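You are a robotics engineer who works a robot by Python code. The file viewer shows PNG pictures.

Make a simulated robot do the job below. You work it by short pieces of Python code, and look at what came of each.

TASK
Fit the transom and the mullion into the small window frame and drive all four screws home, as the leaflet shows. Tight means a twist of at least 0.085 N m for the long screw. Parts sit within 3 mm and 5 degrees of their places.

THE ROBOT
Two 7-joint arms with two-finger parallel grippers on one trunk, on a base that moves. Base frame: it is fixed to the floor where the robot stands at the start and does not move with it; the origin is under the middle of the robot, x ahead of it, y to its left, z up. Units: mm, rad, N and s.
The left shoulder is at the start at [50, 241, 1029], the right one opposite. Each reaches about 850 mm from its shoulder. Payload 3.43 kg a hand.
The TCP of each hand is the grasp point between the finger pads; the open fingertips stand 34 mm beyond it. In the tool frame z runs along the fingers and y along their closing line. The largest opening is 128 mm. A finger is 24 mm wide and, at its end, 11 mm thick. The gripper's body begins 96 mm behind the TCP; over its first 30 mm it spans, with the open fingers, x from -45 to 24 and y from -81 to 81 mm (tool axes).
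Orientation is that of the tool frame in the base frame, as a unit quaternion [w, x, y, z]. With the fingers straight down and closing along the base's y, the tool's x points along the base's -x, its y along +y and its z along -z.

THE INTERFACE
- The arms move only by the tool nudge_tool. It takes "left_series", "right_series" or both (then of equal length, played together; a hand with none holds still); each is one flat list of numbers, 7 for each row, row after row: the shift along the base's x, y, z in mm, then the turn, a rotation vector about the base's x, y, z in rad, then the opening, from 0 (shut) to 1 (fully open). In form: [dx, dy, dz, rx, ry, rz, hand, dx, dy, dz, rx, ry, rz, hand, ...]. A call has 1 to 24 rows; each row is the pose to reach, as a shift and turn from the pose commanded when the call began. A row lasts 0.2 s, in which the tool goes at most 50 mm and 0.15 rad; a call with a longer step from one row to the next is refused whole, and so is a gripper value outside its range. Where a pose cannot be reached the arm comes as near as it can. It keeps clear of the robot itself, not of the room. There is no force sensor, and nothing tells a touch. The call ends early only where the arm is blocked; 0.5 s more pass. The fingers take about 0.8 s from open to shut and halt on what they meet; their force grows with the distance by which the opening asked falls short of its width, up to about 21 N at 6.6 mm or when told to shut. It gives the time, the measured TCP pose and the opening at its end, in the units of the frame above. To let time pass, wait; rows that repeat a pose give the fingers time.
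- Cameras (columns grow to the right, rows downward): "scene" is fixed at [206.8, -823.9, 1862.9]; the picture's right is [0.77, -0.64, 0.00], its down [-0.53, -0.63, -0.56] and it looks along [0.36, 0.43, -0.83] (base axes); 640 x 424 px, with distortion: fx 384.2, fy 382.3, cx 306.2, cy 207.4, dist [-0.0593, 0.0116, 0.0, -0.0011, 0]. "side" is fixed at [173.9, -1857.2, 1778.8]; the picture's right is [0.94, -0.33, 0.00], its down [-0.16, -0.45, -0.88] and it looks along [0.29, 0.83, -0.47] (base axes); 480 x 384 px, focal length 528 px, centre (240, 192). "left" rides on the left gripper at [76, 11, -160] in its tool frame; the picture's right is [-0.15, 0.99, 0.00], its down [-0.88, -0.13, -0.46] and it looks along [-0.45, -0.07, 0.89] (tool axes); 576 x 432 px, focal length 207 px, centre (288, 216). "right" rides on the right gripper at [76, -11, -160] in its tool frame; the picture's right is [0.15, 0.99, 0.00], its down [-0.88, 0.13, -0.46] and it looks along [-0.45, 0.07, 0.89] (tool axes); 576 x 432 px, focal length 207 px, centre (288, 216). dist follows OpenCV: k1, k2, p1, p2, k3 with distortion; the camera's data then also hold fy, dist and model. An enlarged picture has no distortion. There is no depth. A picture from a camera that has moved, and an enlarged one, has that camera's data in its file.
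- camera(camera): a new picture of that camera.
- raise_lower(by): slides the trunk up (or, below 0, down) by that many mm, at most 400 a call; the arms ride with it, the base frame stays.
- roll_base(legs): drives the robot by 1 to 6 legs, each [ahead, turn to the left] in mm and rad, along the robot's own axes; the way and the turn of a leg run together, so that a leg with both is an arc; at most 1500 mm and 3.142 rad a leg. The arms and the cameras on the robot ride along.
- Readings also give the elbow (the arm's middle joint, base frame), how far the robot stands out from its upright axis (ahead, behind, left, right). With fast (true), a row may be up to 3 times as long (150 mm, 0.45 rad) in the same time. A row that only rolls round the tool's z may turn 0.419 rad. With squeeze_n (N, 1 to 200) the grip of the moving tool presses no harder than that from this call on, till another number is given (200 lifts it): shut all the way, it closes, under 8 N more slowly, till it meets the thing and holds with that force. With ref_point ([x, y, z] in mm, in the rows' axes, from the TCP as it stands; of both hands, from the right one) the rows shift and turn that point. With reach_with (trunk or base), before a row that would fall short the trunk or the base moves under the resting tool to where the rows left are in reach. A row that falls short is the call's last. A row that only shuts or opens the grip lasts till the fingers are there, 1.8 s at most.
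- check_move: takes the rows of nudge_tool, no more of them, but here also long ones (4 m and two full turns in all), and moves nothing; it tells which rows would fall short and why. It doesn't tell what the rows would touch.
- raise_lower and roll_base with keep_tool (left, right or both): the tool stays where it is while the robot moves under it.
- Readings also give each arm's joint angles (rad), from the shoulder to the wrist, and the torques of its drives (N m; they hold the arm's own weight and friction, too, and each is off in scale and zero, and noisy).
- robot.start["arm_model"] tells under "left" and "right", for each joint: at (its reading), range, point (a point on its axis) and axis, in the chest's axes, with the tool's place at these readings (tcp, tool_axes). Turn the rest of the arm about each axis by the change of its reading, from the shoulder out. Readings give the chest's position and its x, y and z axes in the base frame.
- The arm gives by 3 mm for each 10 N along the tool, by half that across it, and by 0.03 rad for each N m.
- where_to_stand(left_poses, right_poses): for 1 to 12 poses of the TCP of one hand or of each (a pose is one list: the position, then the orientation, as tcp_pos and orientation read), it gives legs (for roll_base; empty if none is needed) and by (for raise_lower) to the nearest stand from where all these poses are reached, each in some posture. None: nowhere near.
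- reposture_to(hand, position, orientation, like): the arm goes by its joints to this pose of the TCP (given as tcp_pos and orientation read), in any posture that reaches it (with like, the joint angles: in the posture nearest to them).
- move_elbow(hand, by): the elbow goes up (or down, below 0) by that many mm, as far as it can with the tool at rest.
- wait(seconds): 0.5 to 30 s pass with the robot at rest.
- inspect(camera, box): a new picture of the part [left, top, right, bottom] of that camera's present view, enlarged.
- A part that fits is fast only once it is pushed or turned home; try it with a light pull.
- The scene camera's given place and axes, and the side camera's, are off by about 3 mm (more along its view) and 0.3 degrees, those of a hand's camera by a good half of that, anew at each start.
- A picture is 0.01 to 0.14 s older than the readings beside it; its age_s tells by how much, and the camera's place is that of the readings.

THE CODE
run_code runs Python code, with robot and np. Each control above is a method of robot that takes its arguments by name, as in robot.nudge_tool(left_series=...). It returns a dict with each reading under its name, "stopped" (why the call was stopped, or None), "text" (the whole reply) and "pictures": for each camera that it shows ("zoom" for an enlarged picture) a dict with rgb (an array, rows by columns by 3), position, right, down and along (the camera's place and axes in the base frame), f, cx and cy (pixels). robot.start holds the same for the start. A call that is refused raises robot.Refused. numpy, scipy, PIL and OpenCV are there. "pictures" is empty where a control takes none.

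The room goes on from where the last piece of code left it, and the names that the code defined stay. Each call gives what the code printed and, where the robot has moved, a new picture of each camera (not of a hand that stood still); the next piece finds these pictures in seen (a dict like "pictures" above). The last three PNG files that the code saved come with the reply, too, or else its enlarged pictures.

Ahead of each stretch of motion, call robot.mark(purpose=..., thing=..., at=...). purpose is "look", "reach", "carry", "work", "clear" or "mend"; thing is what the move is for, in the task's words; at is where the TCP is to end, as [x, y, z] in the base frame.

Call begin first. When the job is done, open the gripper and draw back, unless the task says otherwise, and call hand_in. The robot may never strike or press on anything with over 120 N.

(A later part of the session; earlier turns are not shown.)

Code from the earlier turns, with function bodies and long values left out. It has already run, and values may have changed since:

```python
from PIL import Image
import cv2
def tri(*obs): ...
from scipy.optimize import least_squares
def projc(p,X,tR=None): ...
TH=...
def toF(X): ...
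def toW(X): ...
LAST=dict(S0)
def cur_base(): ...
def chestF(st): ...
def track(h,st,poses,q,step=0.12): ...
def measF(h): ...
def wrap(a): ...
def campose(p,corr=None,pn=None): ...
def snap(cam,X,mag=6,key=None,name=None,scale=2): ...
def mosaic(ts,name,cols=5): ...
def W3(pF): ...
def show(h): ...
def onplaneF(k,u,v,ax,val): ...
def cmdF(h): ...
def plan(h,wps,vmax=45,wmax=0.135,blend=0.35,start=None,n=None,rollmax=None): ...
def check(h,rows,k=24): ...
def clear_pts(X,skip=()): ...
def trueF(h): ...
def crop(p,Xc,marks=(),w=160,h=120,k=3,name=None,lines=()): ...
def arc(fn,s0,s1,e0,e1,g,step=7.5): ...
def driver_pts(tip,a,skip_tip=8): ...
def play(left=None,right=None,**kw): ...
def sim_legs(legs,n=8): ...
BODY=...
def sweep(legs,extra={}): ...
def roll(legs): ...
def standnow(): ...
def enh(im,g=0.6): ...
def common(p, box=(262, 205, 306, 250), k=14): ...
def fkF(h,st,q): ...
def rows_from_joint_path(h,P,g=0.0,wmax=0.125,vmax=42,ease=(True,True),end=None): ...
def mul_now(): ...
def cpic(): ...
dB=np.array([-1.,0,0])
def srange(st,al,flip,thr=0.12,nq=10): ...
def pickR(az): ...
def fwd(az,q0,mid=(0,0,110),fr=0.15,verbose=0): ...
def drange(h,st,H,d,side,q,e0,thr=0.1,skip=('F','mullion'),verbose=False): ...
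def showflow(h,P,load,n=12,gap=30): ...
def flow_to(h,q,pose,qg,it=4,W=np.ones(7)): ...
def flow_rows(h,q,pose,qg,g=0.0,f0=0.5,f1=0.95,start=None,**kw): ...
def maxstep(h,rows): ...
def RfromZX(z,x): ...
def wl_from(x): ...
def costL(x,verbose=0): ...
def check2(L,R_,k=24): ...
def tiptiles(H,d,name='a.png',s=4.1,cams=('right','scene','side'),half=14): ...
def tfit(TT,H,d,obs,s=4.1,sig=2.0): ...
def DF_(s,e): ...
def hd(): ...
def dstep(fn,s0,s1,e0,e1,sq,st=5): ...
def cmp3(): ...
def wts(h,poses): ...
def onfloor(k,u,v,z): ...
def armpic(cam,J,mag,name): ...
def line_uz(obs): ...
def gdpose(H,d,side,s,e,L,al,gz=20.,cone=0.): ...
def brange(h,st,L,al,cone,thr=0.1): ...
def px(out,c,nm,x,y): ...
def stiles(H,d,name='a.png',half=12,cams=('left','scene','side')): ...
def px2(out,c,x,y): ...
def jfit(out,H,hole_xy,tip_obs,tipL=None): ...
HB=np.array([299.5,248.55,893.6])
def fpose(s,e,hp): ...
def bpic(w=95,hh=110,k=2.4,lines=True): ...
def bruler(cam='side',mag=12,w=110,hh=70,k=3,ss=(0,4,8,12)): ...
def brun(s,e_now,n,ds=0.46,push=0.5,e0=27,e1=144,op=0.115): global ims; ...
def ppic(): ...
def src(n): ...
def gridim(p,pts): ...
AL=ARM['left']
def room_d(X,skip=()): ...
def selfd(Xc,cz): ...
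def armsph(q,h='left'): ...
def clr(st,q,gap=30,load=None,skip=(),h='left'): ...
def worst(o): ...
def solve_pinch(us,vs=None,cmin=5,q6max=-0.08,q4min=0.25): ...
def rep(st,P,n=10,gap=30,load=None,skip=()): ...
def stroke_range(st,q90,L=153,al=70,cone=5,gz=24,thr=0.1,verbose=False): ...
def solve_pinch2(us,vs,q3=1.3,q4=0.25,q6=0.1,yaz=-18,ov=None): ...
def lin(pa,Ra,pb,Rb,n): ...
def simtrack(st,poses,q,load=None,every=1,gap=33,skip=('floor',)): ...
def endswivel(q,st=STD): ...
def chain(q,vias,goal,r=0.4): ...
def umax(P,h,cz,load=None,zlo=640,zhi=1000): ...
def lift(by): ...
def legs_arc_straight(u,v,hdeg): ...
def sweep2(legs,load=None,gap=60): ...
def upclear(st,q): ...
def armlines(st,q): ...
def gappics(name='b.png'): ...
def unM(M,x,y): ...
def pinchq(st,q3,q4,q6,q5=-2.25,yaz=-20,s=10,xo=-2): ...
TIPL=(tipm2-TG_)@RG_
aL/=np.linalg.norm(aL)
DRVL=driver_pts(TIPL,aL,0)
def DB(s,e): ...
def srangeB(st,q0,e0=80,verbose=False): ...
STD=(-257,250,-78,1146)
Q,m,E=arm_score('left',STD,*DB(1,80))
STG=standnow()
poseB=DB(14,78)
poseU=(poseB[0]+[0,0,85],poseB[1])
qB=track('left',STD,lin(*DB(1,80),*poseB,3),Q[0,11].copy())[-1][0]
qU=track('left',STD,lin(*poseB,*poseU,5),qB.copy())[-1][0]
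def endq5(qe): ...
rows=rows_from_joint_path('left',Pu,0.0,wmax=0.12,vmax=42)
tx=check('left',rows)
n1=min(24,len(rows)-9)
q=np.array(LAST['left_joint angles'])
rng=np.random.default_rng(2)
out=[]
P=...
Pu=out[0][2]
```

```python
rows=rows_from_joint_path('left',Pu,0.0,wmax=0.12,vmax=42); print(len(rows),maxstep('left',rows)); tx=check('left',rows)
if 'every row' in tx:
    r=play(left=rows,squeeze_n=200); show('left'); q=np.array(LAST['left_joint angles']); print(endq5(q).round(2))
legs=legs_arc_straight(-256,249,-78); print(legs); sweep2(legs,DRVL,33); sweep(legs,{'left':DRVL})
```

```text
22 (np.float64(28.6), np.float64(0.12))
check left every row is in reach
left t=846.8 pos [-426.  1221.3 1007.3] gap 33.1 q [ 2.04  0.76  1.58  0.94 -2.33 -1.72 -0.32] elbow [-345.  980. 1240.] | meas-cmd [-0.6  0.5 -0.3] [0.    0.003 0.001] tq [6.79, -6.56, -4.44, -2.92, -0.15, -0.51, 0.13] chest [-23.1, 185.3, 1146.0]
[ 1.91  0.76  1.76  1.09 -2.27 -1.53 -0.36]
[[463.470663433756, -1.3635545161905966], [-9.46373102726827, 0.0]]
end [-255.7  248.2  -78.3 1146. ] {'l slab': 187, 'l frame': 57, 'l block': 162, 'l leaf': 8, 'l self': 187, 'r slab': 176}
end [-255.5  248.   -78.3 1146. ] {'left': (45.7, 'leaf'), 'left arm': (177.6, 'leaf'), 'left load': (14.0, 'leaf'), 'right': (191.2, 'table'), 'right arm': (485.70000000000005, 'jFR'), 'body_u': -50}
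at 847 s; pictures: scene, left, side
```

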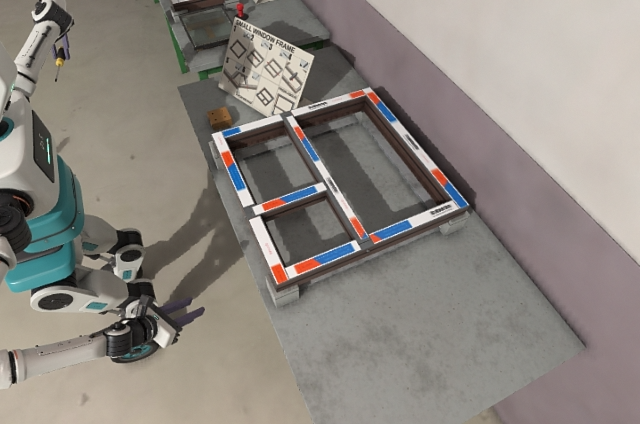

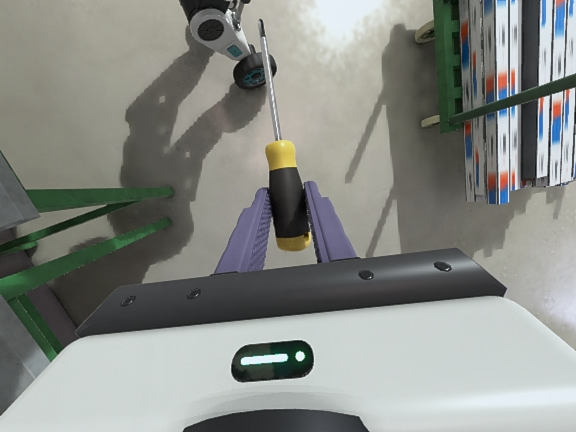

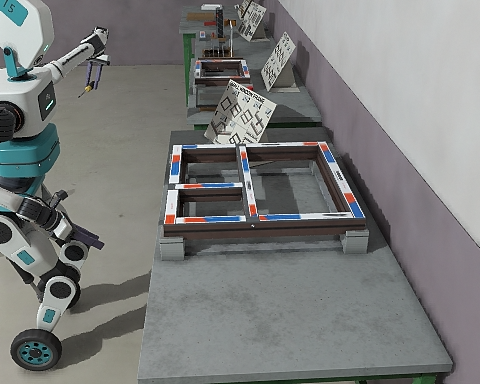

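```python
def legs_asa(u,v,hdeg,t1,R1):
    x,y,h=cur_base(); t=toW([u,v,0])[:2]; H=TH+np.radians(hdeg); d1=np.radians(t1); L1=R1*abs(d1)
    ch=lambda h0,dl: np.array([np.cos(h0+dl/2),np.sin(h0+dl/2)])*np.sin(dl/2)/(dl/2)
    P=np.array([x,y])+L1*ch(h,d1); h1=h+d1; d2=wrap(H-h1)
    L=np.linalg.solve(np.stack([[np.cos(h1),np.sin(h1)],ch(h1,d2)],1),t-P); return [[float(L1),float(d1)],[float(L[0]),0.0],[float(L[1]),float(d2)]]
def sweep3(legs,load,gap=33):
    q=np.array(LAST['left_joint angles']); W={}; bu=-1e9; bu2=-1e9
    for s in sim_legs(legs,25):
        for k,d in clr(s,q,gap,load).items(): W[k]=min(W.get(k,1e9),round(d))
        c,Rc=chestF(s); bu=max(bu,(BODY@Rc[:2,:2].T+c[:2])[:,0].max())
    print(np.round(legs,2).tolist(),np.round(s,1),{k:v for k,v in W.items() if v<150},'body_u',round(bu))
for t1,R1 in((-30,50),(-33,100),(-35,150),(-30,200),(-35,60)):
    sweep3(legs_asa(-259,250,-78,t1,R1),DRVL)
```

```text
[[26.18, -0.52], [236.89, 0.0], [171.17, -0.84]] [-258.9  249.3  -78.3 1146. ] {'frame': 57, 'leaf': 11} body_u -56
[[57.6, -0.58], [228.31, 0.0], [148.35, -0.79]] [-258.9  249.3  -78.3 1146. ] {'frame': 57, 'leaf': 12} body_u -56
[[91.63, -0.61], [199.99, 0.0], [144.62, -0.75]] [-258.9  249.3  -78.3 1146. ] {'frame': 57, 'leaf': 10} body_u -56
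[[104.72, -0.52], [116.88, 0.0], [221.94, -0.84]] [-258.9  249.3  -78.3 1146. ] {'frame': 57, 'leaf': 10} body_u -56
[[36.65, -0.61], [292.8, 0.0], [99.27, -0.75]] [-258.9  249.3  -78.3 1146. ] {'frame': 57, 'leaf': 12} body_u -56
at 847 s; pictures: none, as the robot has not moved
```

```python
q=np.array(LAST['left_joint angles']); p0,R0=cmdF('left'); STG=standnow()
pn=p0+np.array([0,-15,68.]); rows=plan('left',[(pn,R0,0.0)],vmax=35)
qn=simtrack(STG,[(p,R) for p,R,g in rows],q,DRVL,every=9)
legs=legs_arc_straight(-259,250,-78); print(legs)
L1=legs[0][0]; legs=[[L1,legs[0][1]]]
W={}
for s in sim_legs(legs,40):
    for k,d in clr(s,qn,33,DRVL).items(): W[k]=min(W.get(k,1e9),round(d))
print(np.round(s,1),W); check('left',rows)
```

```text
3 [ 2.16  0.7   1.44  0.95 -2.38 -1.83 -0.35] 0.0 [-425. 1206. 1076.] (454.3, 'slab') self 177 up [543. 636. 123.]
[[458.78973461381827, -1.3635545161905966], [-7.706182870204623, 0.0]]
[-257.3  241.8  -78.3 1146. ] {'slab': 255, 'apron': 285, 'frame': 125, 'block': 224, 'leg1': 695, 'leg2': 285, 'leaf': 55, 'floor': 1035, 'self': 177}
check left every row is in reach
at 847 s; pictures: scene, side
```

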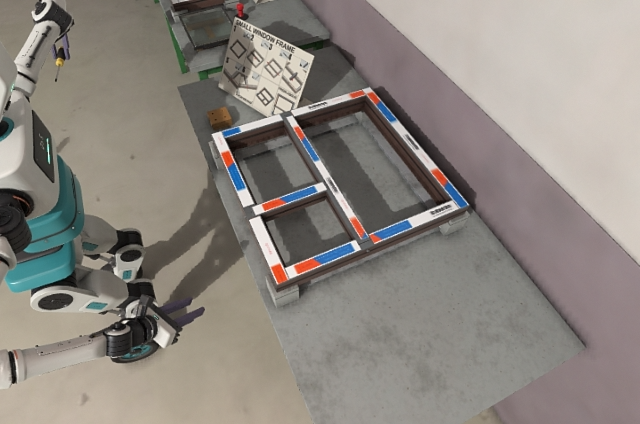

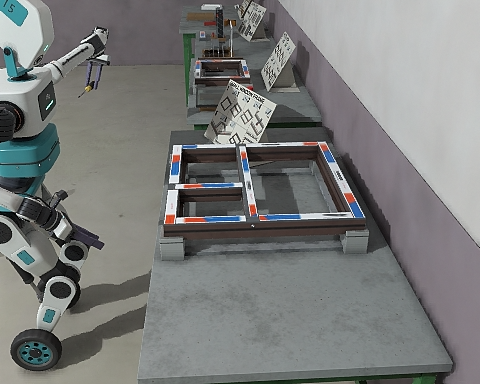

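```python
legs=[[450.0,np.radians(-77.2)]]
r=play(left=rows,squeeze_n=200); show('left'); sweep3(legs,DRVL)
r=roll(legs); show('left')
```

```text
left t=848.2 pos [-424.7 1206.3 1075.4] gap 33.1 q [ 2.15  0.7   1.44  0.94 -2.37 -1.84 -0.35] elbow [-348.  968. 1273.] | meas-cmd [ 0.7  0.6 -0.2] [0.002 0.002 0.001] tq [6.79, -7.7, -4.43, -2.29, -0.15, -0.34, 0.04] chest [-23.4, 184.7, 1148.4]
[[450.0, -1.35]] [-261.   248.3  -77.3 1148.4] {'frame': 126, 'leaf': 56} body_u -58
stand [-257.3  247.2  -77.1 1147.8] ['cut short: leg 1']
left t=852.0 pos [ 458.4  245.3 1074.3] gap 33.1 q [ 2.15  0.7   1.44  0.95 -2.37 -1.83 -0.36] elbow [ 236.  120. 1272.] | meas-cmd [ 0.8 -1.9 -1.3] [ 0.     0.    -0.005] tq [7.39, -7.77, -4.35, -2.93, -0.13, -0.46, 0.09] chest [223.9, -155.2, 1147.8]
at 852 s; pictures: scene, right, left, side
```

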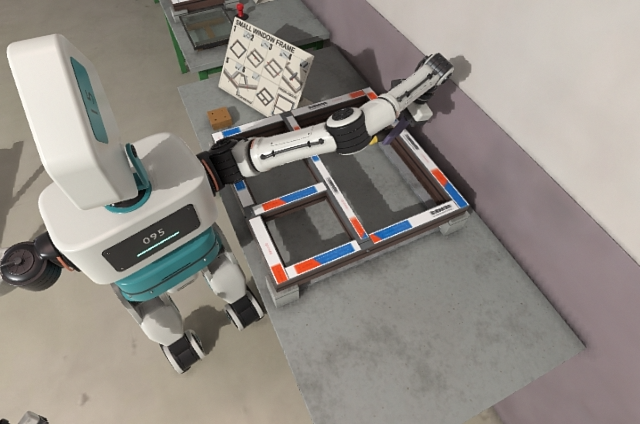

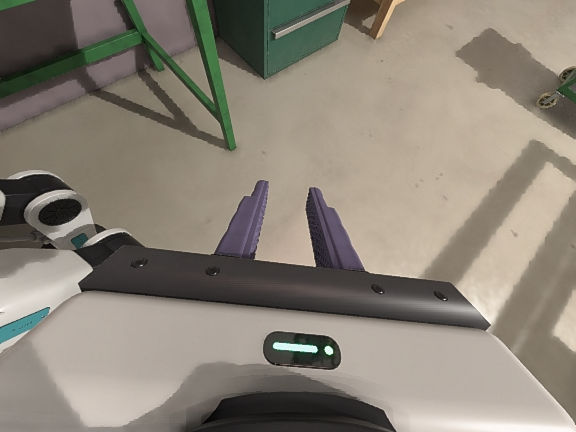

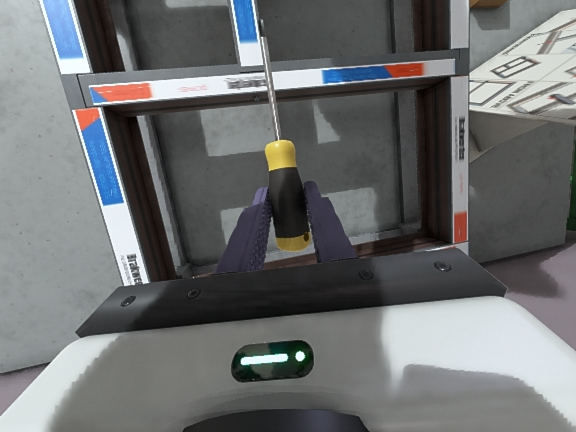

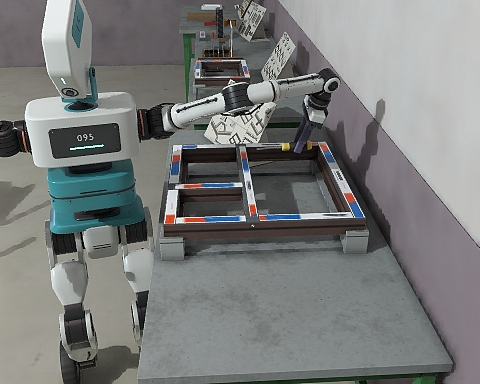

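```python
STD=standnow(); q=np.array(LAST['left_joint angles']); p0,R0=cmdF('left')
qe=track('left',STD,lin(p0,R0,*DB(14,78),6)+lin(*DB(14,78),*DB(1,80),2),q.copy())[-1][0]; print(qe.round(2),srangeB(STD,qe,80,True))
def tipnowL():
    t,R=trueF('left'); return t+R@TIPL,R@aL
tip,a=tipnowL(); print(tip.round(1),a.round(3),trueF('left')[0]-measF('left')[0])
ims=[]; TTL={}
for c in('left','scene','side'):
    p=snap(c,toW(tip-a*8),6,'tl_'+c); t,R=campose(p); ppm=p['f']*p['scale']/np.linalg.norm(toW(tip)-t); k=250/(22*ppm)
    im,M=crop(p,tip-a*8,w=250/k,h=250/k,k=k,marks=[(tip,(0,255,0)),(tip-a*25,(255,0,255))]); ims.append(enh(im)[:499,:499]); TTL[c]=(p,M)
mosaic(ims,'a.png',3)
```

```text
80 [ 1.89  0.74  1.77  1.09 -2.25 -1.53 -0.36] (103.2, 'table') (168, 'wall')
90 [ 2.    0.82  1.75  1.11 -2.21 -1.54 -0.47] (108.0, 'table') (168, 'wall')
100 [ 2.11  0.91  1.73  1.1  -2.16 -1.58 -0.57] (103.6, 'table') (168, 'wall')
110 [ 2.21  1.01  1.7   1.06 -2.11 -1.63 -0.65] (99.3, 'table') (168, 'wall')
120 [ 2.3   1.12  1.66  1.   -2.06 -1.7  -0.72] (95.6, 'table') (168, 'wall')
130 [ 2.39  1.24  1.62  0.91 -2.   -1.79 -0.77] (91.2, 'B') (146, 'B')
140 [ 2.46  1.38  1.59  0.78 -1.91 -1.9  -0.79] (80.8, 'B') (118, 'B')
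80 [ 1.89  0.74  1.77  1.09 -2.25 -1.53 -0.36] (103.2, 'table') (168, 'wall')
70 [ 1.77  0.68  1.78  1.05 -2.3  -1.55 -0.24] (98.6, 'table') (168, 'wall')
60 [ 1.66  0.64  1.79  0.98 -2.35 -1.58 -0.13] (94.5, 'table') (168, 'wall')
50 [ 1.55  0.62  1.79  0.88 -2.4  -1.64 -0.01] (81.9, 'R') (136, 'R')
40 [ 1.43  0.62  1.79  0.74 -2.45 -1.73  0.11] (53.6, 'R') (100, 'R')
30 [ 1.31  0.67  1.8   0.53 -2.49 -1.86  0.24] (23.6, 'R') (62, 'R')
[ 1.89  0.74  1.77  1.09 -2.25 -1.53 -0.36] (30, 140)
[ 298.8  252.  1047. ] [-0.999  0.003 -0.04 ] [0.245 0.583 1.912]
at 852 s; pictures: a.png
```

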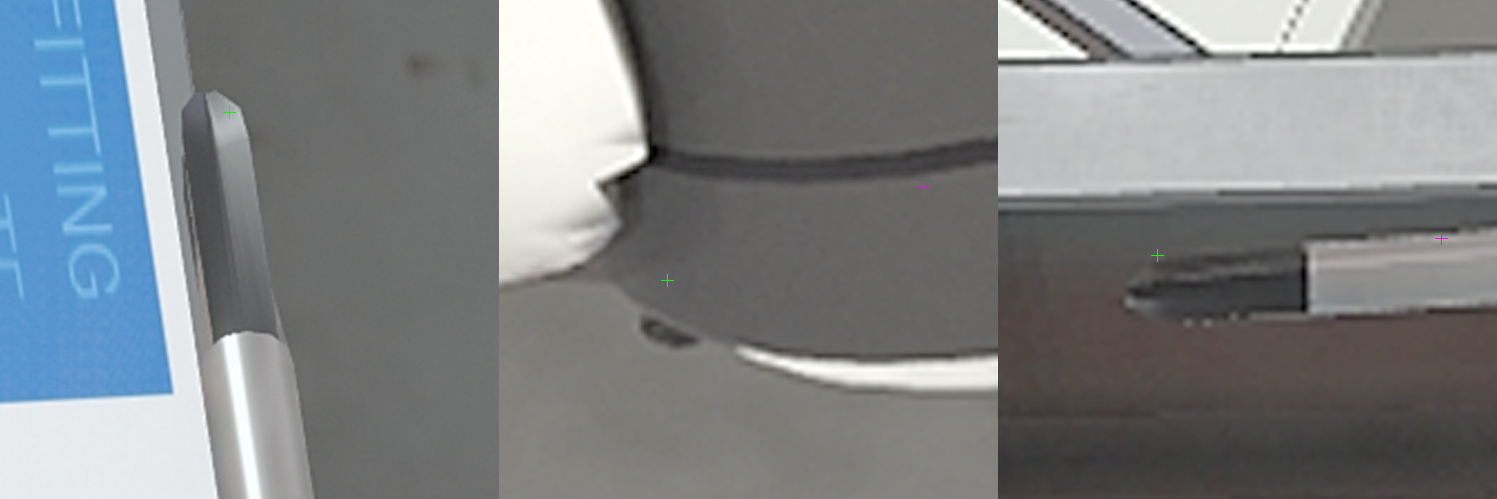

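```python
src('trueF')
obs=[('tl_left',*unM(TTL['left'][1],210,96)),('tl_scene',*unM(TTL['scene'][1],640-499,323)),('tl_side',*unM(TTL['side'][1],1125-998,300))]
X,e=tri(*obs); XF=toF(X); t,R=measF('left'); tt,RR=trueF('left'); print(XF.round(1),e,'meas-tool',((XF-t)@R).round(1),'true-tool',((XF-tt)@RR).round(1),TIPL.round(1))
X2,e=tri(*obs[1:]); print(toF(X2).round(1),e,((toF(X2)-t)@R).round(1))
# shaft direction in the side view
A1=onplaneF('tl_side',*unM(TTL['side'][1],1307-998,278),1,XF[1]); print(A1,XF)
p=snap('side',toW(tip-a*95),4,'sideD'); im,Ms=crop(p,tip-a*100,w=330,h=150,k=1.5,marks=[(tip-a*s_,(0,255,0)) for s_ in(0,100,153,205)]); Image.fromarray(enh(im)).save('a.png')
```

```text
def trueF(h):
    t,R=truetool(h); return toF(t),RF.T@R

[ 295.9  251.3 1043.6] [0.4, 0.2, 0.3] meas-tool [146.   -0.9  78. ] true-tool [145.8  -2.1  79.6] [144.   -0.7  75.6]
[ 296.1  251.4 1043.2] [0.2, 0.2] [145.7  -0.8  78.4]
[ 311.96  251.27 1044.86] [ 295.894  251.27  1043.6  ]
at 852 s; pictures: a.png
```

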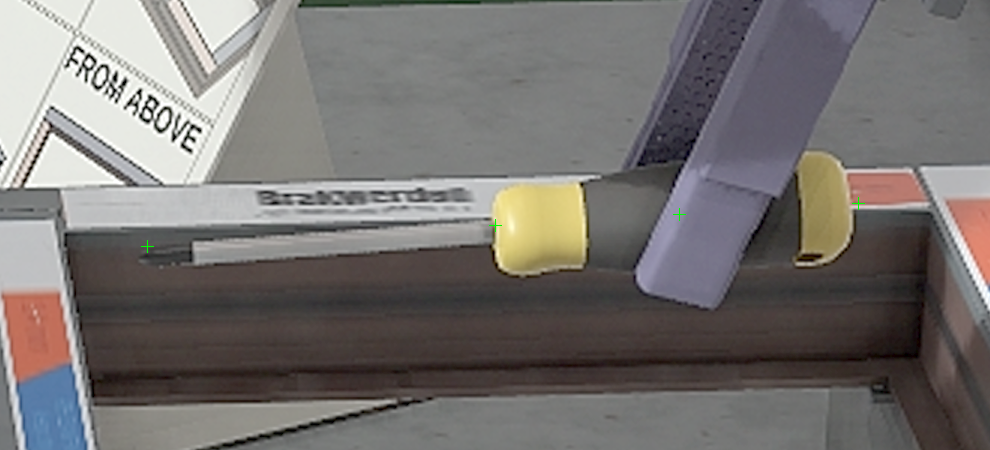

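```python
TIPL=np.array([145.7,-0.9,78.2]); GL=np.array([0,0.9,25.5]); aL=(TIPL-GL)/np.linalg.norm(TIPL-GL); DRVL=driver_pts(TIPL,aL,0); print(np.degrees(np.arccos(aL[2])))
E0=76
pa,Ra=DB(20,E0); pb,Rb=DB(12,E0)
rows=plan('left',[(pa+[0,0,35],Ra,0.0),(pb,Rb,0.0)],vmax=32)
for (p,R,g),(qq,e) in zip(rows,track('left',STD,[(p,R) for p,R,g in rows],q.copy())): print((p+R@TIPL).round(1),qq.round(2),clear_pts(DRVL@R.T+p))
robot.mark(purpose="work",thing="back screw",at=W3(DB(1,80)[0]))
r=play(left=rows,squeeze_n=200); show('left')
def tilesL(name='a.png',cams=('left','scene','side'),half=14,s=4.1):
    t,R=measF('left'); tip=t+R@TIPL; Xc=HB-dB*s; ims=[]; out={}
    for c in cams:
        p=snap(c,toW((Xc+tip)/2),6 if c in('left','right') else 10,'tt_'+c)
        tc,Rc=campose(p); ppm=p['f']*p['scale']/np.linalg.norm(toW(Xc)-tc); k=250/(half*ppm)
        im,M=crop(p,(Xc+tip)/2,w=250/k,h=250/k,k=k); im=enh(im)[:499,:499].copy()
        for X,col in((tip,(0,255,0)),(Xc,(255,0,255))):
            b=M@[*projc(p,toW(X)),1]; cv2.drawMarker(im,(int(round(b[0])),int(round(b[1]))),col,cv2.MARKER_CROSS,11,1)
        ims.append(im); out[c]=(p,M)
    mosaic(ims,name,len(ims)); print('tip-H',(tip-HB).round(2),'axis',(R@aL).round(3)); return out
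TT=tilesL(cams=('left','side'))
```

```text
70.11623327196882
[ 296.8  252.1 1037.3] [ 2.13  0.7   1.46  0.95 -2.36 -1.82 -0.35] (125.1, 'T')
[ 301.4  251.4 1015.5] [ 2.09  0.72  1.5   0.95 -2.35 -1.78 -0.34] (103.5, 'T')
[307.8 250.4 984.7] [ 2.02  0.74  1.57  0.94 -2.33 -1.74 -0.32] (73.6, 'T')
[314.3 249.4 953.7] [ 1.95  0.77  1.64  0.92 -2.31 -1.69 -0.29] (45.9, 'T')
[317.8 248.6 922.8] [ 1.88  0.79  1.72  0.9  -2.29 -1.65 -0.26] (22.8, 'T')
[313.2 248.6 900.9] [ 1.84  0.78  1.77  0.95 -2.28 -1.6  -0.27] (14.4, 'T')
[311.5 248.6 893.6] [ 1.82  0.78  1.78  0.96 -2.27 -1.58 -0.27] (12.8, 'T')
left t=854.3 pos [475.5 237.6 923.6] gap 33.1 q [ 1.84  0.77  1.77  0.96 -2.28 -1.59 -0.29] elbow [ 258.  105. 1195.] | meas-cmd [ 1.6 -2.4  0.1] [-0.007 -0.002 -0.009] tq [8.34, -4.0, -5.15, -2.1, -0.21, -0.34, 0.06] chest [224.0, -156.4, 1143.6]
tip-H [13.72 -1.11 -0.28] axis [-0.999  0.02  -0.044]
at 854 s; pictures: scene, left, side, a.png
```

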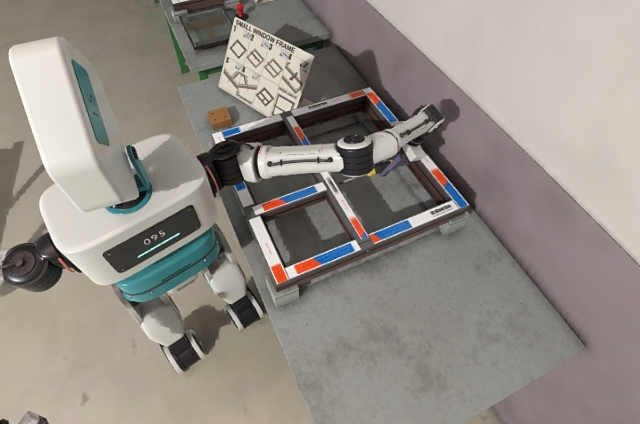

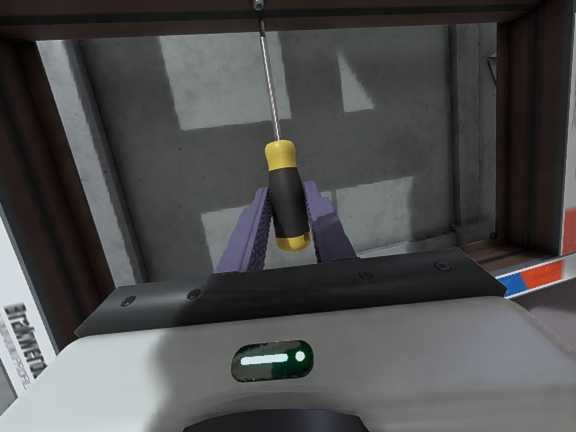

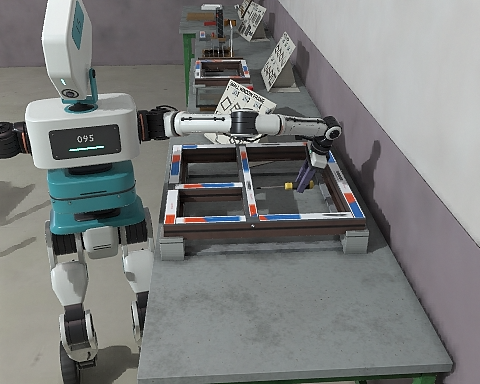

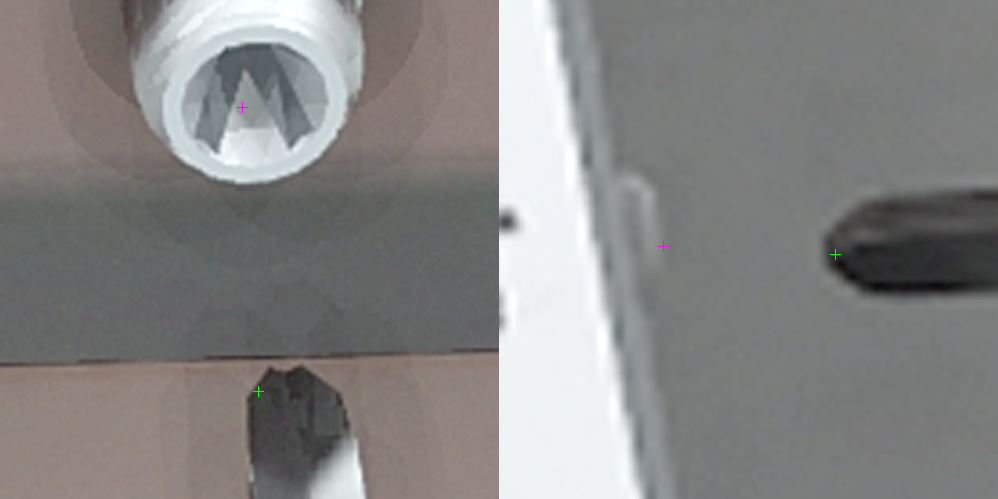

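```python
def tfitL(TT,obs,s=4.1,sig=2.0):
    t,R=measF('left'); tip=t+R@TIPL; Xc=HB-dB*s
    def res(x):
        r=[]
        for c,hxy,txy in obs:
            p,M=TT[c]; r+=list((M[:,:2]@(projc(p,toW(tip+x))-projc(p,toW(Xc)))-(np.array(txy)-np.array(hxy)))/4.0)
        return np.concatenate([r,x/sig])
    sol=least_squares(res,np.zeros(3)); sd=np.sqrt(np.diag(np.linalg.inv(sol.jac.T@sol.jac)))
    pc,Rc=cmdF('left'); off=tip+sol.x-(pc+Rc@TIPL)
    print('corr',sol.x.round(2),'sd',sd.round(2),'res',(sol.fun[:-3]*4).round(0),'tip-H',(tip+sol.x-HB).round(2),'true-cmd',off.round(2)); return off
p=snap('side',toW(HB-dB*6),12,'sB'); 
acc=[]
for i in range(6):
    p=snap('side',toW(HB-dB*8),10,'sB'); tc,Rc=campose(p); ppm=p['f']*p['scale']/np.linalg.norm(toW(HB)-tc); k=40/ppm
    im,Ms=crop(p,HB-dB*8,w=400/k,h=300/k,k=k); acc.append(im.astype(np.float32))
im=np.mean(acc,0); lo,hi=np.percentile(im,1),np.percentile(im,75); im=(255*np.clip((im-lo)/(hi-lo+25),0,1)).astype(np.uint8)
for s_,r_ in((4.1,2.9),(2.6,4.2)):
    C=np.array([HB-dB*s_+r_*np.array([0,np.cos(t),np.sin(t)]) for t in np.linspace(0,2*np.pi,16,endpoint=False)])
    for b in projc(p,toW(C)): b=Ms@[*b,1]; cv2.circle(im,(int(b[0]),int(b[1])),1,(255,0,255),-1)
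Image.fromarray(im).save('a.png')
off=tfitL(TT,[('left',(255,105),(286,374)),('side',(655,248),(824,250))])
```

```text
corr [-0.29  0.57  0.25] sd [0.16 0.17 0.22] res [-1.  1. -2. -2.] tip-H [13.43 -0.54 -0.03] true-cmd [ 1.43 -0.54 -0.03]
at 854 s; pictures: a.png
```

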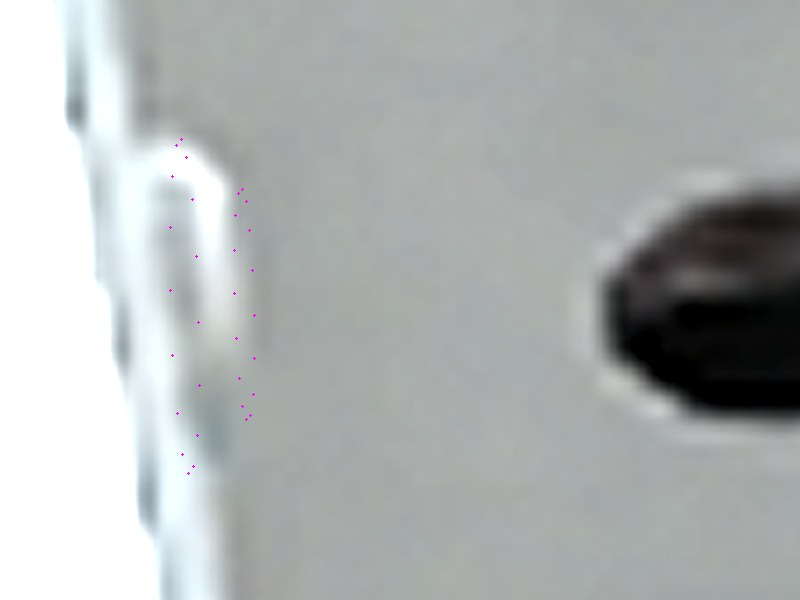

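```python
OB_=off.copy()
def hdL():
    t,R=measF('left'); p=snap('left',toW(t+R@(TIPL-aL*2)),6); return enh(common(p,box=(250,8,273,34),k=18))
def hpicL():
    t,R=measF('left'); X=t+R@(GL-aL*25); p=snap('left',toW(X),4); return enh(common(p,box=(264,205,318,256),k=8))
HDL=[]; HPL=[]
def dstepL(s0,s1,e0,e1,sq,st=5,n=None):
    rows=arc(DB,s0,s1,e0,e1,0.0,st) if n is None else [(*DB(s0+(s1-s0)*f,e0+(e1-e0)*f),0.0) for f in np.linspace(0,1,n+1)[1:]]
    r=play(left=rows,squeeze_n=sq); show('left'); HDL.append(hdL()); HPL.append(hpicL())
    t,R=measF('left'); print('e',e1,'meas tip-H',(t+R@TIPL-HB).round(2))
    mosaic(HDL[-3:],'a.png',3); mosaic(HPL[-3:],'b.png',3); return r
r=dstepL(12,4.8,76,80,200,n=3); TT=tilesL('c.png',cams=('left','side'),half=10)
```

```text
left t=855.4 pos [465.2 240.8 923.9] gap 33.1 q [ 1.89  0.77  1.76  1.04 -2.26 -1.57 -0.35] elbow [ 257.  110. 1204.] | meas-cmd [-0.1 -1.9 -0.2] [-0.005  0.004 -0.008] tq [8.05, -4.54, -4.96, -2.26, -0.1, -0.48, 0.15] chest [223.9, -156.5, 1143.6]
e 80 meas tip-H [ 3.19 -0.27  0.51]
tip-H [ 3.19 -0.27  0.51] axis [-0.999  0.015 -0.039]
at 855 s; pictures: scene, left, side, a.png, b.png, c.png
```

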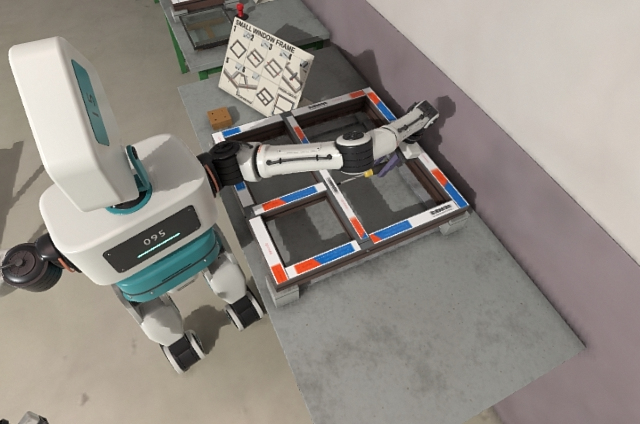

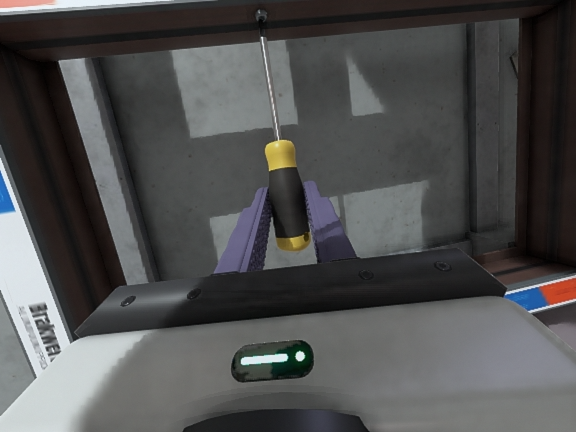

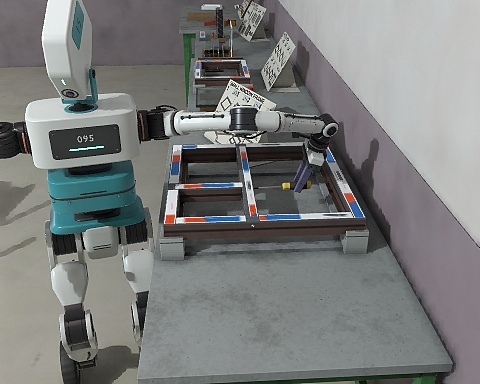

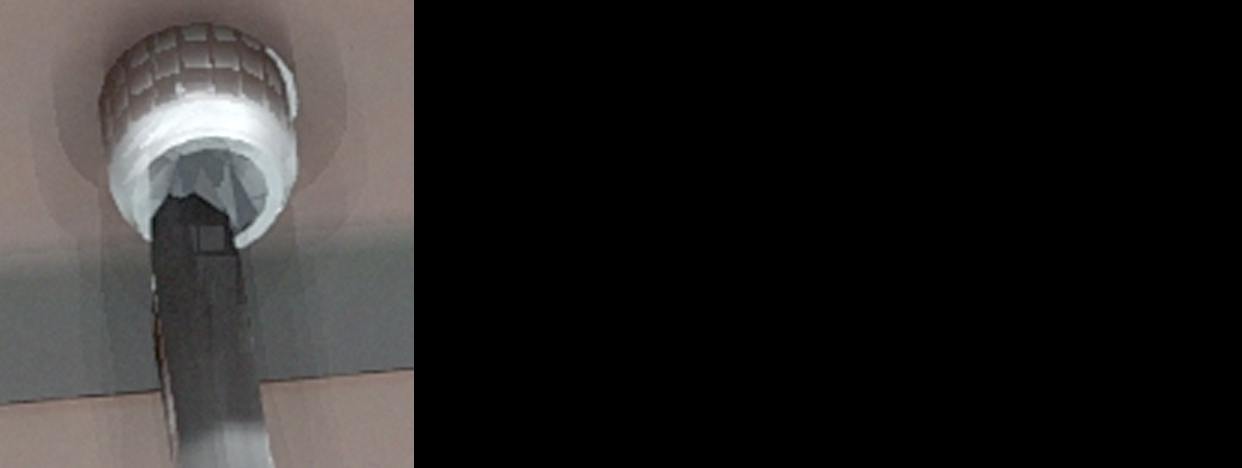

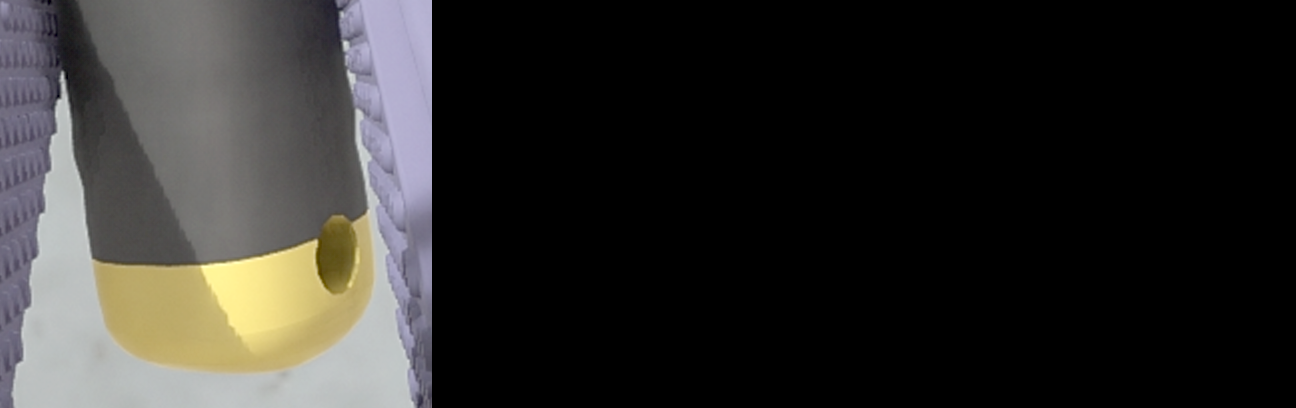

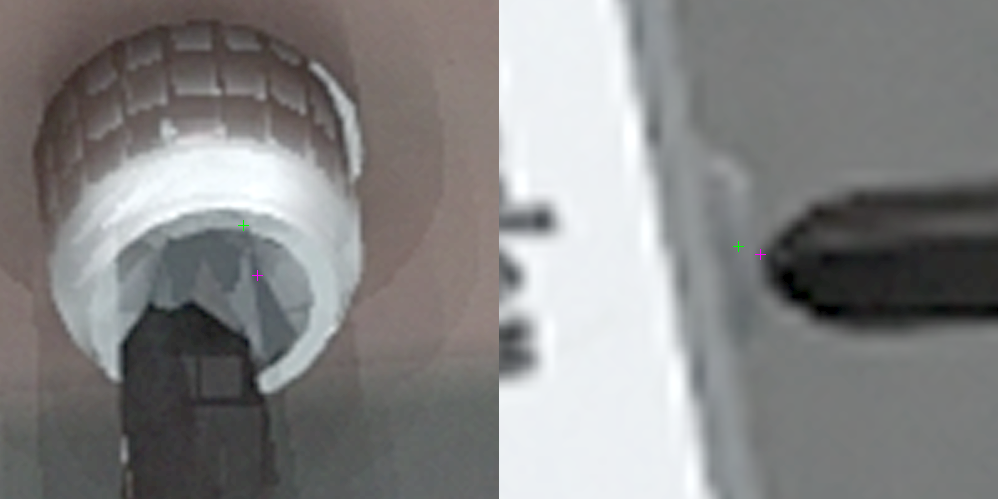

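```python
off=tfitL(TT,[('left',(213,308),(175,312)),('side',(750,255),(765,258))]); OB_=off.copy()
r=dstepL(4.8,1.2,80,82,200,n=2); TT=tilesL('c.png',cams=('left','side'),half=10)
```

```text
corr [ 1.33 -0.93  0.03] sd [0.11 0.12 0.16] res [-0.  1. -2. -1.] tip-H [ 4.52 -1.19  0.54] true-cmd [ 1.15 -1.73  0.51]
left t=856.2 pos [463.2 244.7 925.1] gap 33.1 q [ 1.91  0.77  1.75  1.07 -2.24 -1.56 -0.38] elbow [ 257.  112. 1208.] | meas-cmd [ 1.2 -0.2  1.4] [-0.003  0.002 -0.007] tq [7.65, -4.75, -5.16, -1.72, -0.14, -0.46, 0.01] chest [224.0, -156.5, 1143.6]
e 82 meas tip-H [1.24 2.5  1.09]
tip-H [1.24 2.5  1.09] axis [-0.999  0.013 -0.042]
at 856 s; pictures: scene, left, side, a.png, b.png, c.png
```

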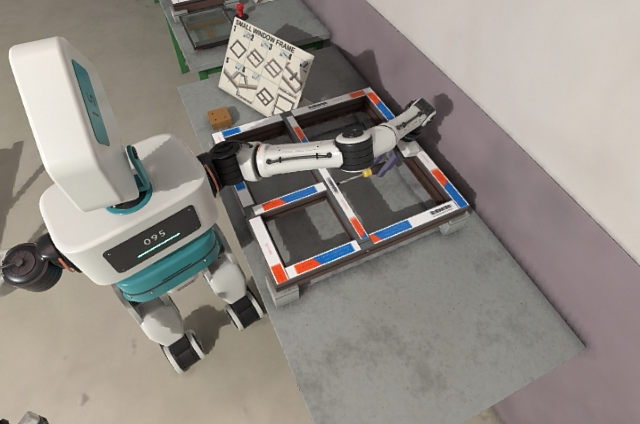

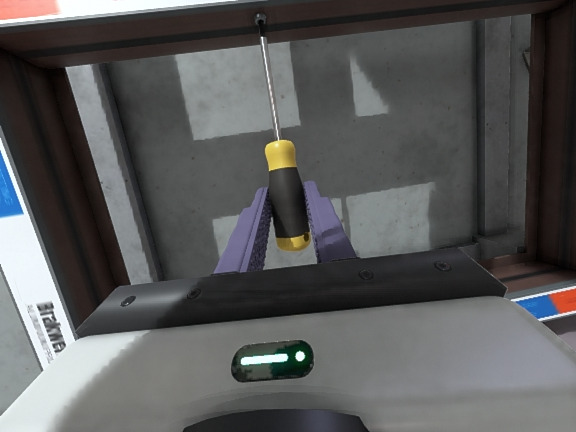

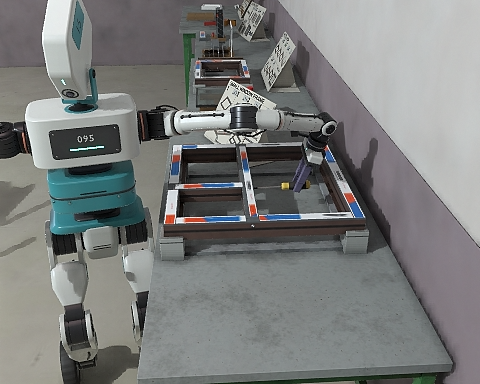

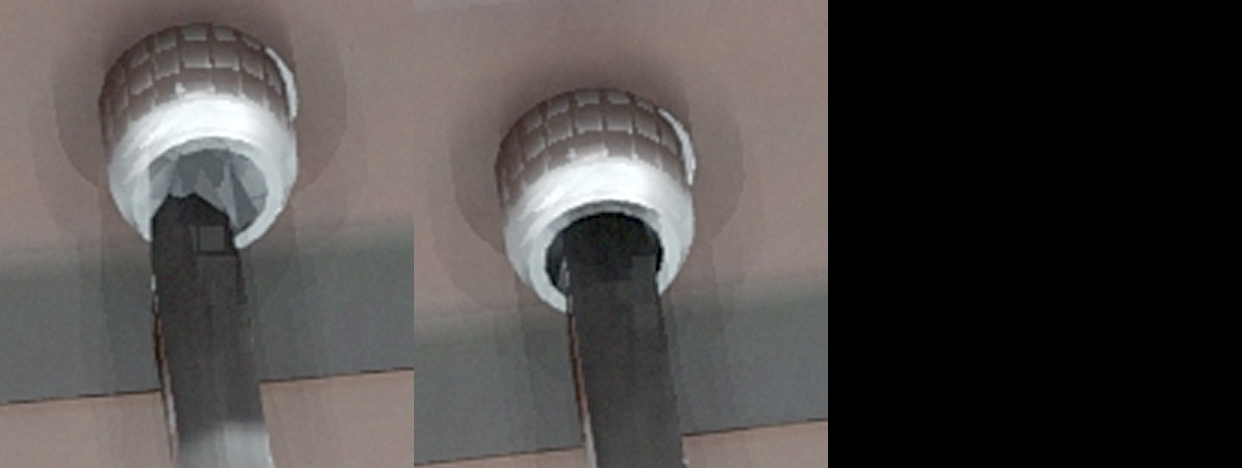

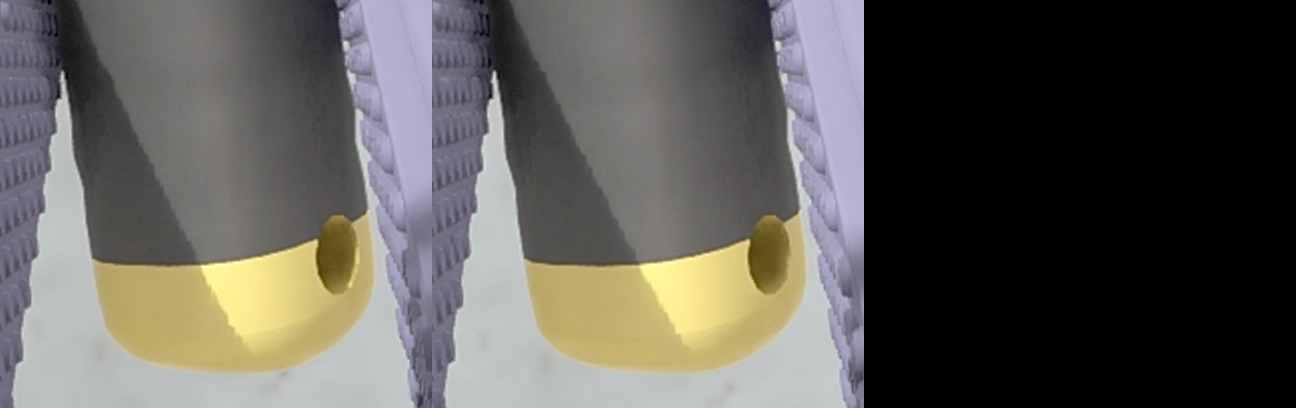

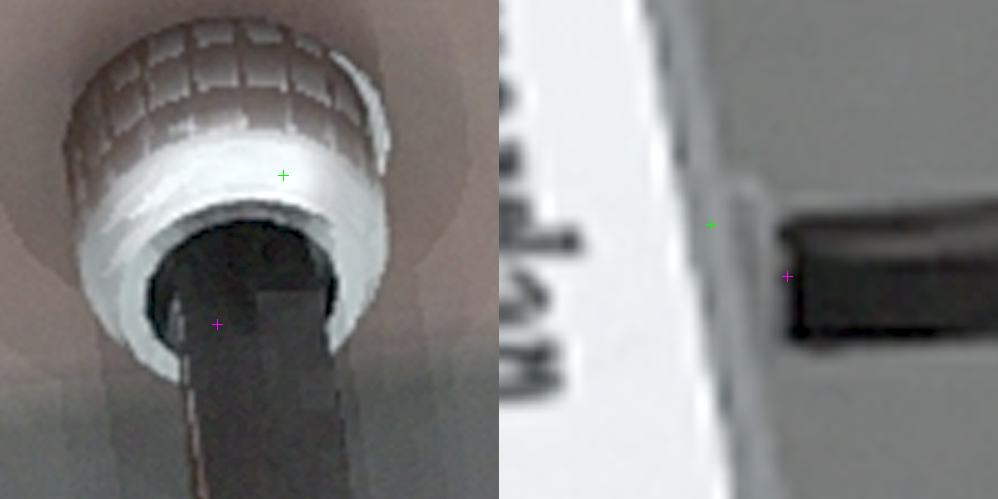

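```python
OB_=OB_+np.array([0,0.3,0.2])
r=play(left=[(*DB(0.0,83),0.0),(*DB(-0.9,84),0.0)]+arc(DB,-0.9,-1.0,84,97,0.0,5),squeeze_n=10); show('left'); HDL.append(hdL()); HPL.append(hpicL())
t,R=measF('left'); print('meas tip-H',(t+R@TIPL-HB).round(2))
mosaic(HDL[-3:],'a.png',3); mosaic(HPL[-3:],'b.png',3)
```

```text
left t=857.6 pos [461.8 252.3 922.7] gap 33.3 q [ 2.06  0.89  1.73  1.09 -2.16 -1.58 -0.54] elbow [ 273.  151. 1230.] | meas-cmd [ 2.  -0.4 -1.2] [-0.001 -0.004 -0.001] tq [5.5, -7.44, -3.94, -0.62, -0.49, -1.48, 0.04] chest [225.9, -157.3, 1149.5]
meas tip-H [ 0.01  1.16 -2.59]
at 858 s; pictures: scene, left, side, a.png, b.png
```

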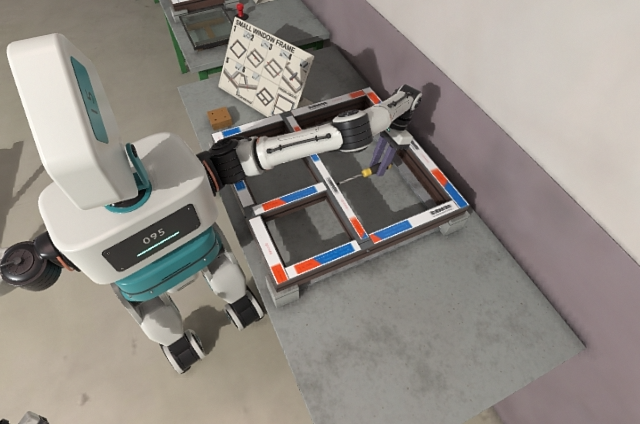

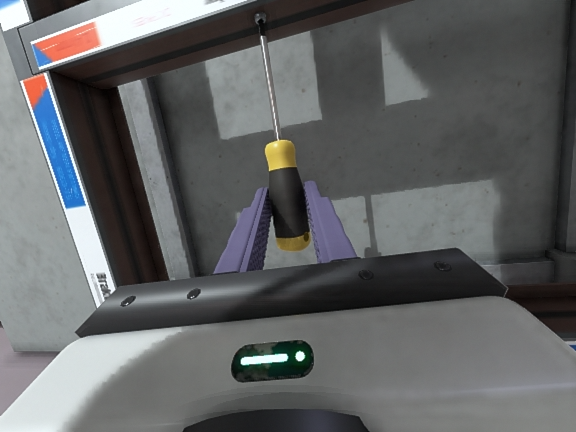

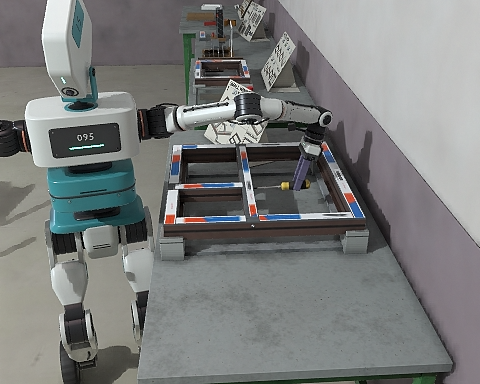

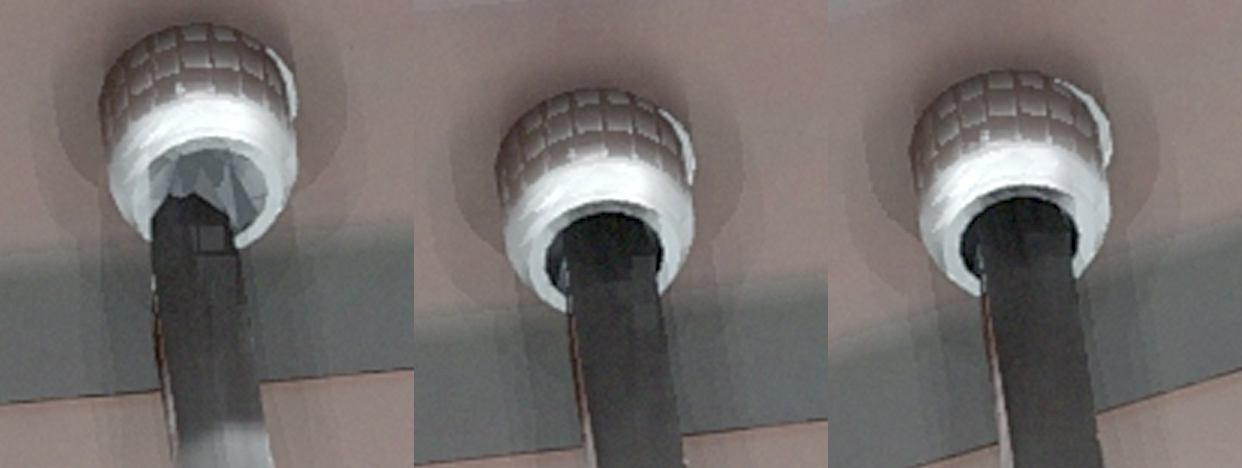

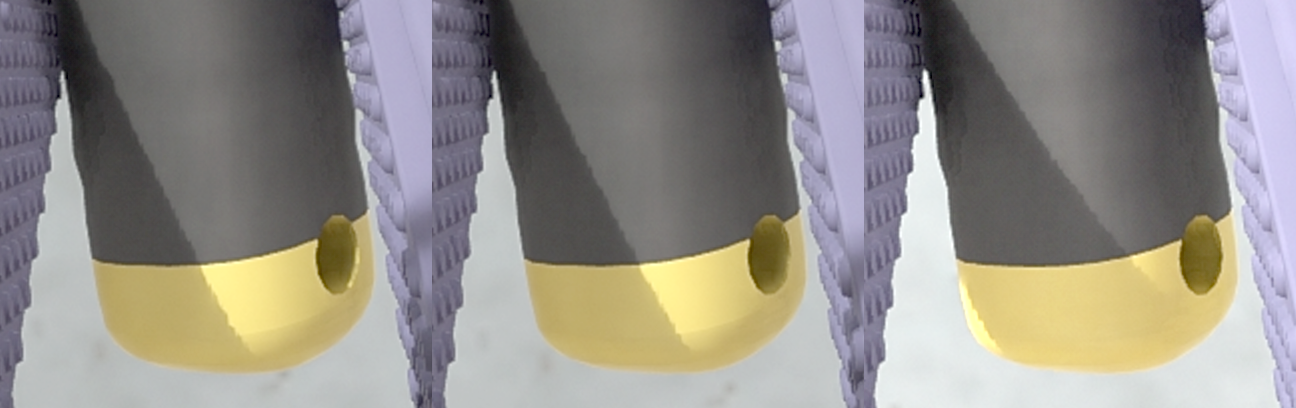

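```python
def holepos(im):
    g=im.astype(np.float32); sub=g[215:320,200:385]; ye=sub[...,0]-sub[...,2]; br=sub[...,0]
    ref=np.percentile(br[ye>40],70); m=((ye>25)&(br<0.72*ref)).astype(np.uint8); m=cv2.morphologyEx(m,cv2.MORPH_OPEN,np.ones((7,7),np.uint8))
    n,lab,stt,cen=cv2.connectedComponentsWithStats(m); k=1+np.argmax(stt[1:,4]); return (cen[k]+[200,215]).round(1),stt[k,4]
print([holepos(h_) for h_ in HPL])
h0=holepos(HPL[-1])[0]; eD=97
for e1 in(109,122,136):
    r=dstepL(-1.2,-1.3,eD,e1,10); eD=e1; hp_=holepos(HPL[-1]); print('hole',hp_)
    if r.get('stopped') or abs(hp_[0][0]-h0[0])>4 or LAST['left_finger_gap']<32.8: break
```

```text
[(array([335.9, 252.7]), np.int32(2536)), (array([336.5, 253.4]), np.int32(2648)), (array([336.2, 255.5]), np.int32(2493))]
left t=858.7 pos [463.  257.1 921.2] gap 33.3 q [ 2.17  1.    1.7   1.06 -2.1  -1.64 -0.65] elbow [ 284.  188. 1230.] | meas-cmd [ 3.5 -2.  -1.4] [ 0.004 -0.005 -0.001] tq [3.85, -8.14, -3.73, -1.46, -0.8, -1.97, -0.12] chest [226.0, -157.4, 1149.5]
e 109 meas tip-H [ 1.19 -0.29 -2.98]
hole (array([336.9, 255.7]), np.int32(2501))
left t=859.7 pos [461.4 264.6 919.6] gap 33.3 q [ 2.27  1.15  1.66  0.97 -2.02 -1.74 -0.74] elbow [ 292.  234. 1218.] | meas-cmd [ 2.  -1.  -0.2] [-0.002 -0.006  0.001] tq [2.07, -10.32, -3.19, -1.85, -0.36, -1.5, -0.07] chest [225.8, -157.2, 1149.5]
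e 122 meas tip-H [-0.31  0.23 -1.85]
hole (array([337.3, 255.4]), np.int32(2556))
left t=860.8 pos [460.8 269.4 914.5] gap 33.4 q [ 2.36  1.32  1.63  0.84 -1.91 -1.87 -0.8 ] elbow [ 297.  282. 1186.] | meas-cmd [ 1.4 -2.3 -0.7] [ 0.001 -0.009  0.008] tq [0.08, -11.21, -2.59, -1.24, -0.72, -1.98, -0.07] chest [226.0, -157.3, 1149.5]
e 136 meas tip-H [-0.72 -2.12 -2.83]
hole (array([337.4, 256.5]), np.int32(2571))
at 861 s; pictures: scene, left, side, a.png, b.png
```

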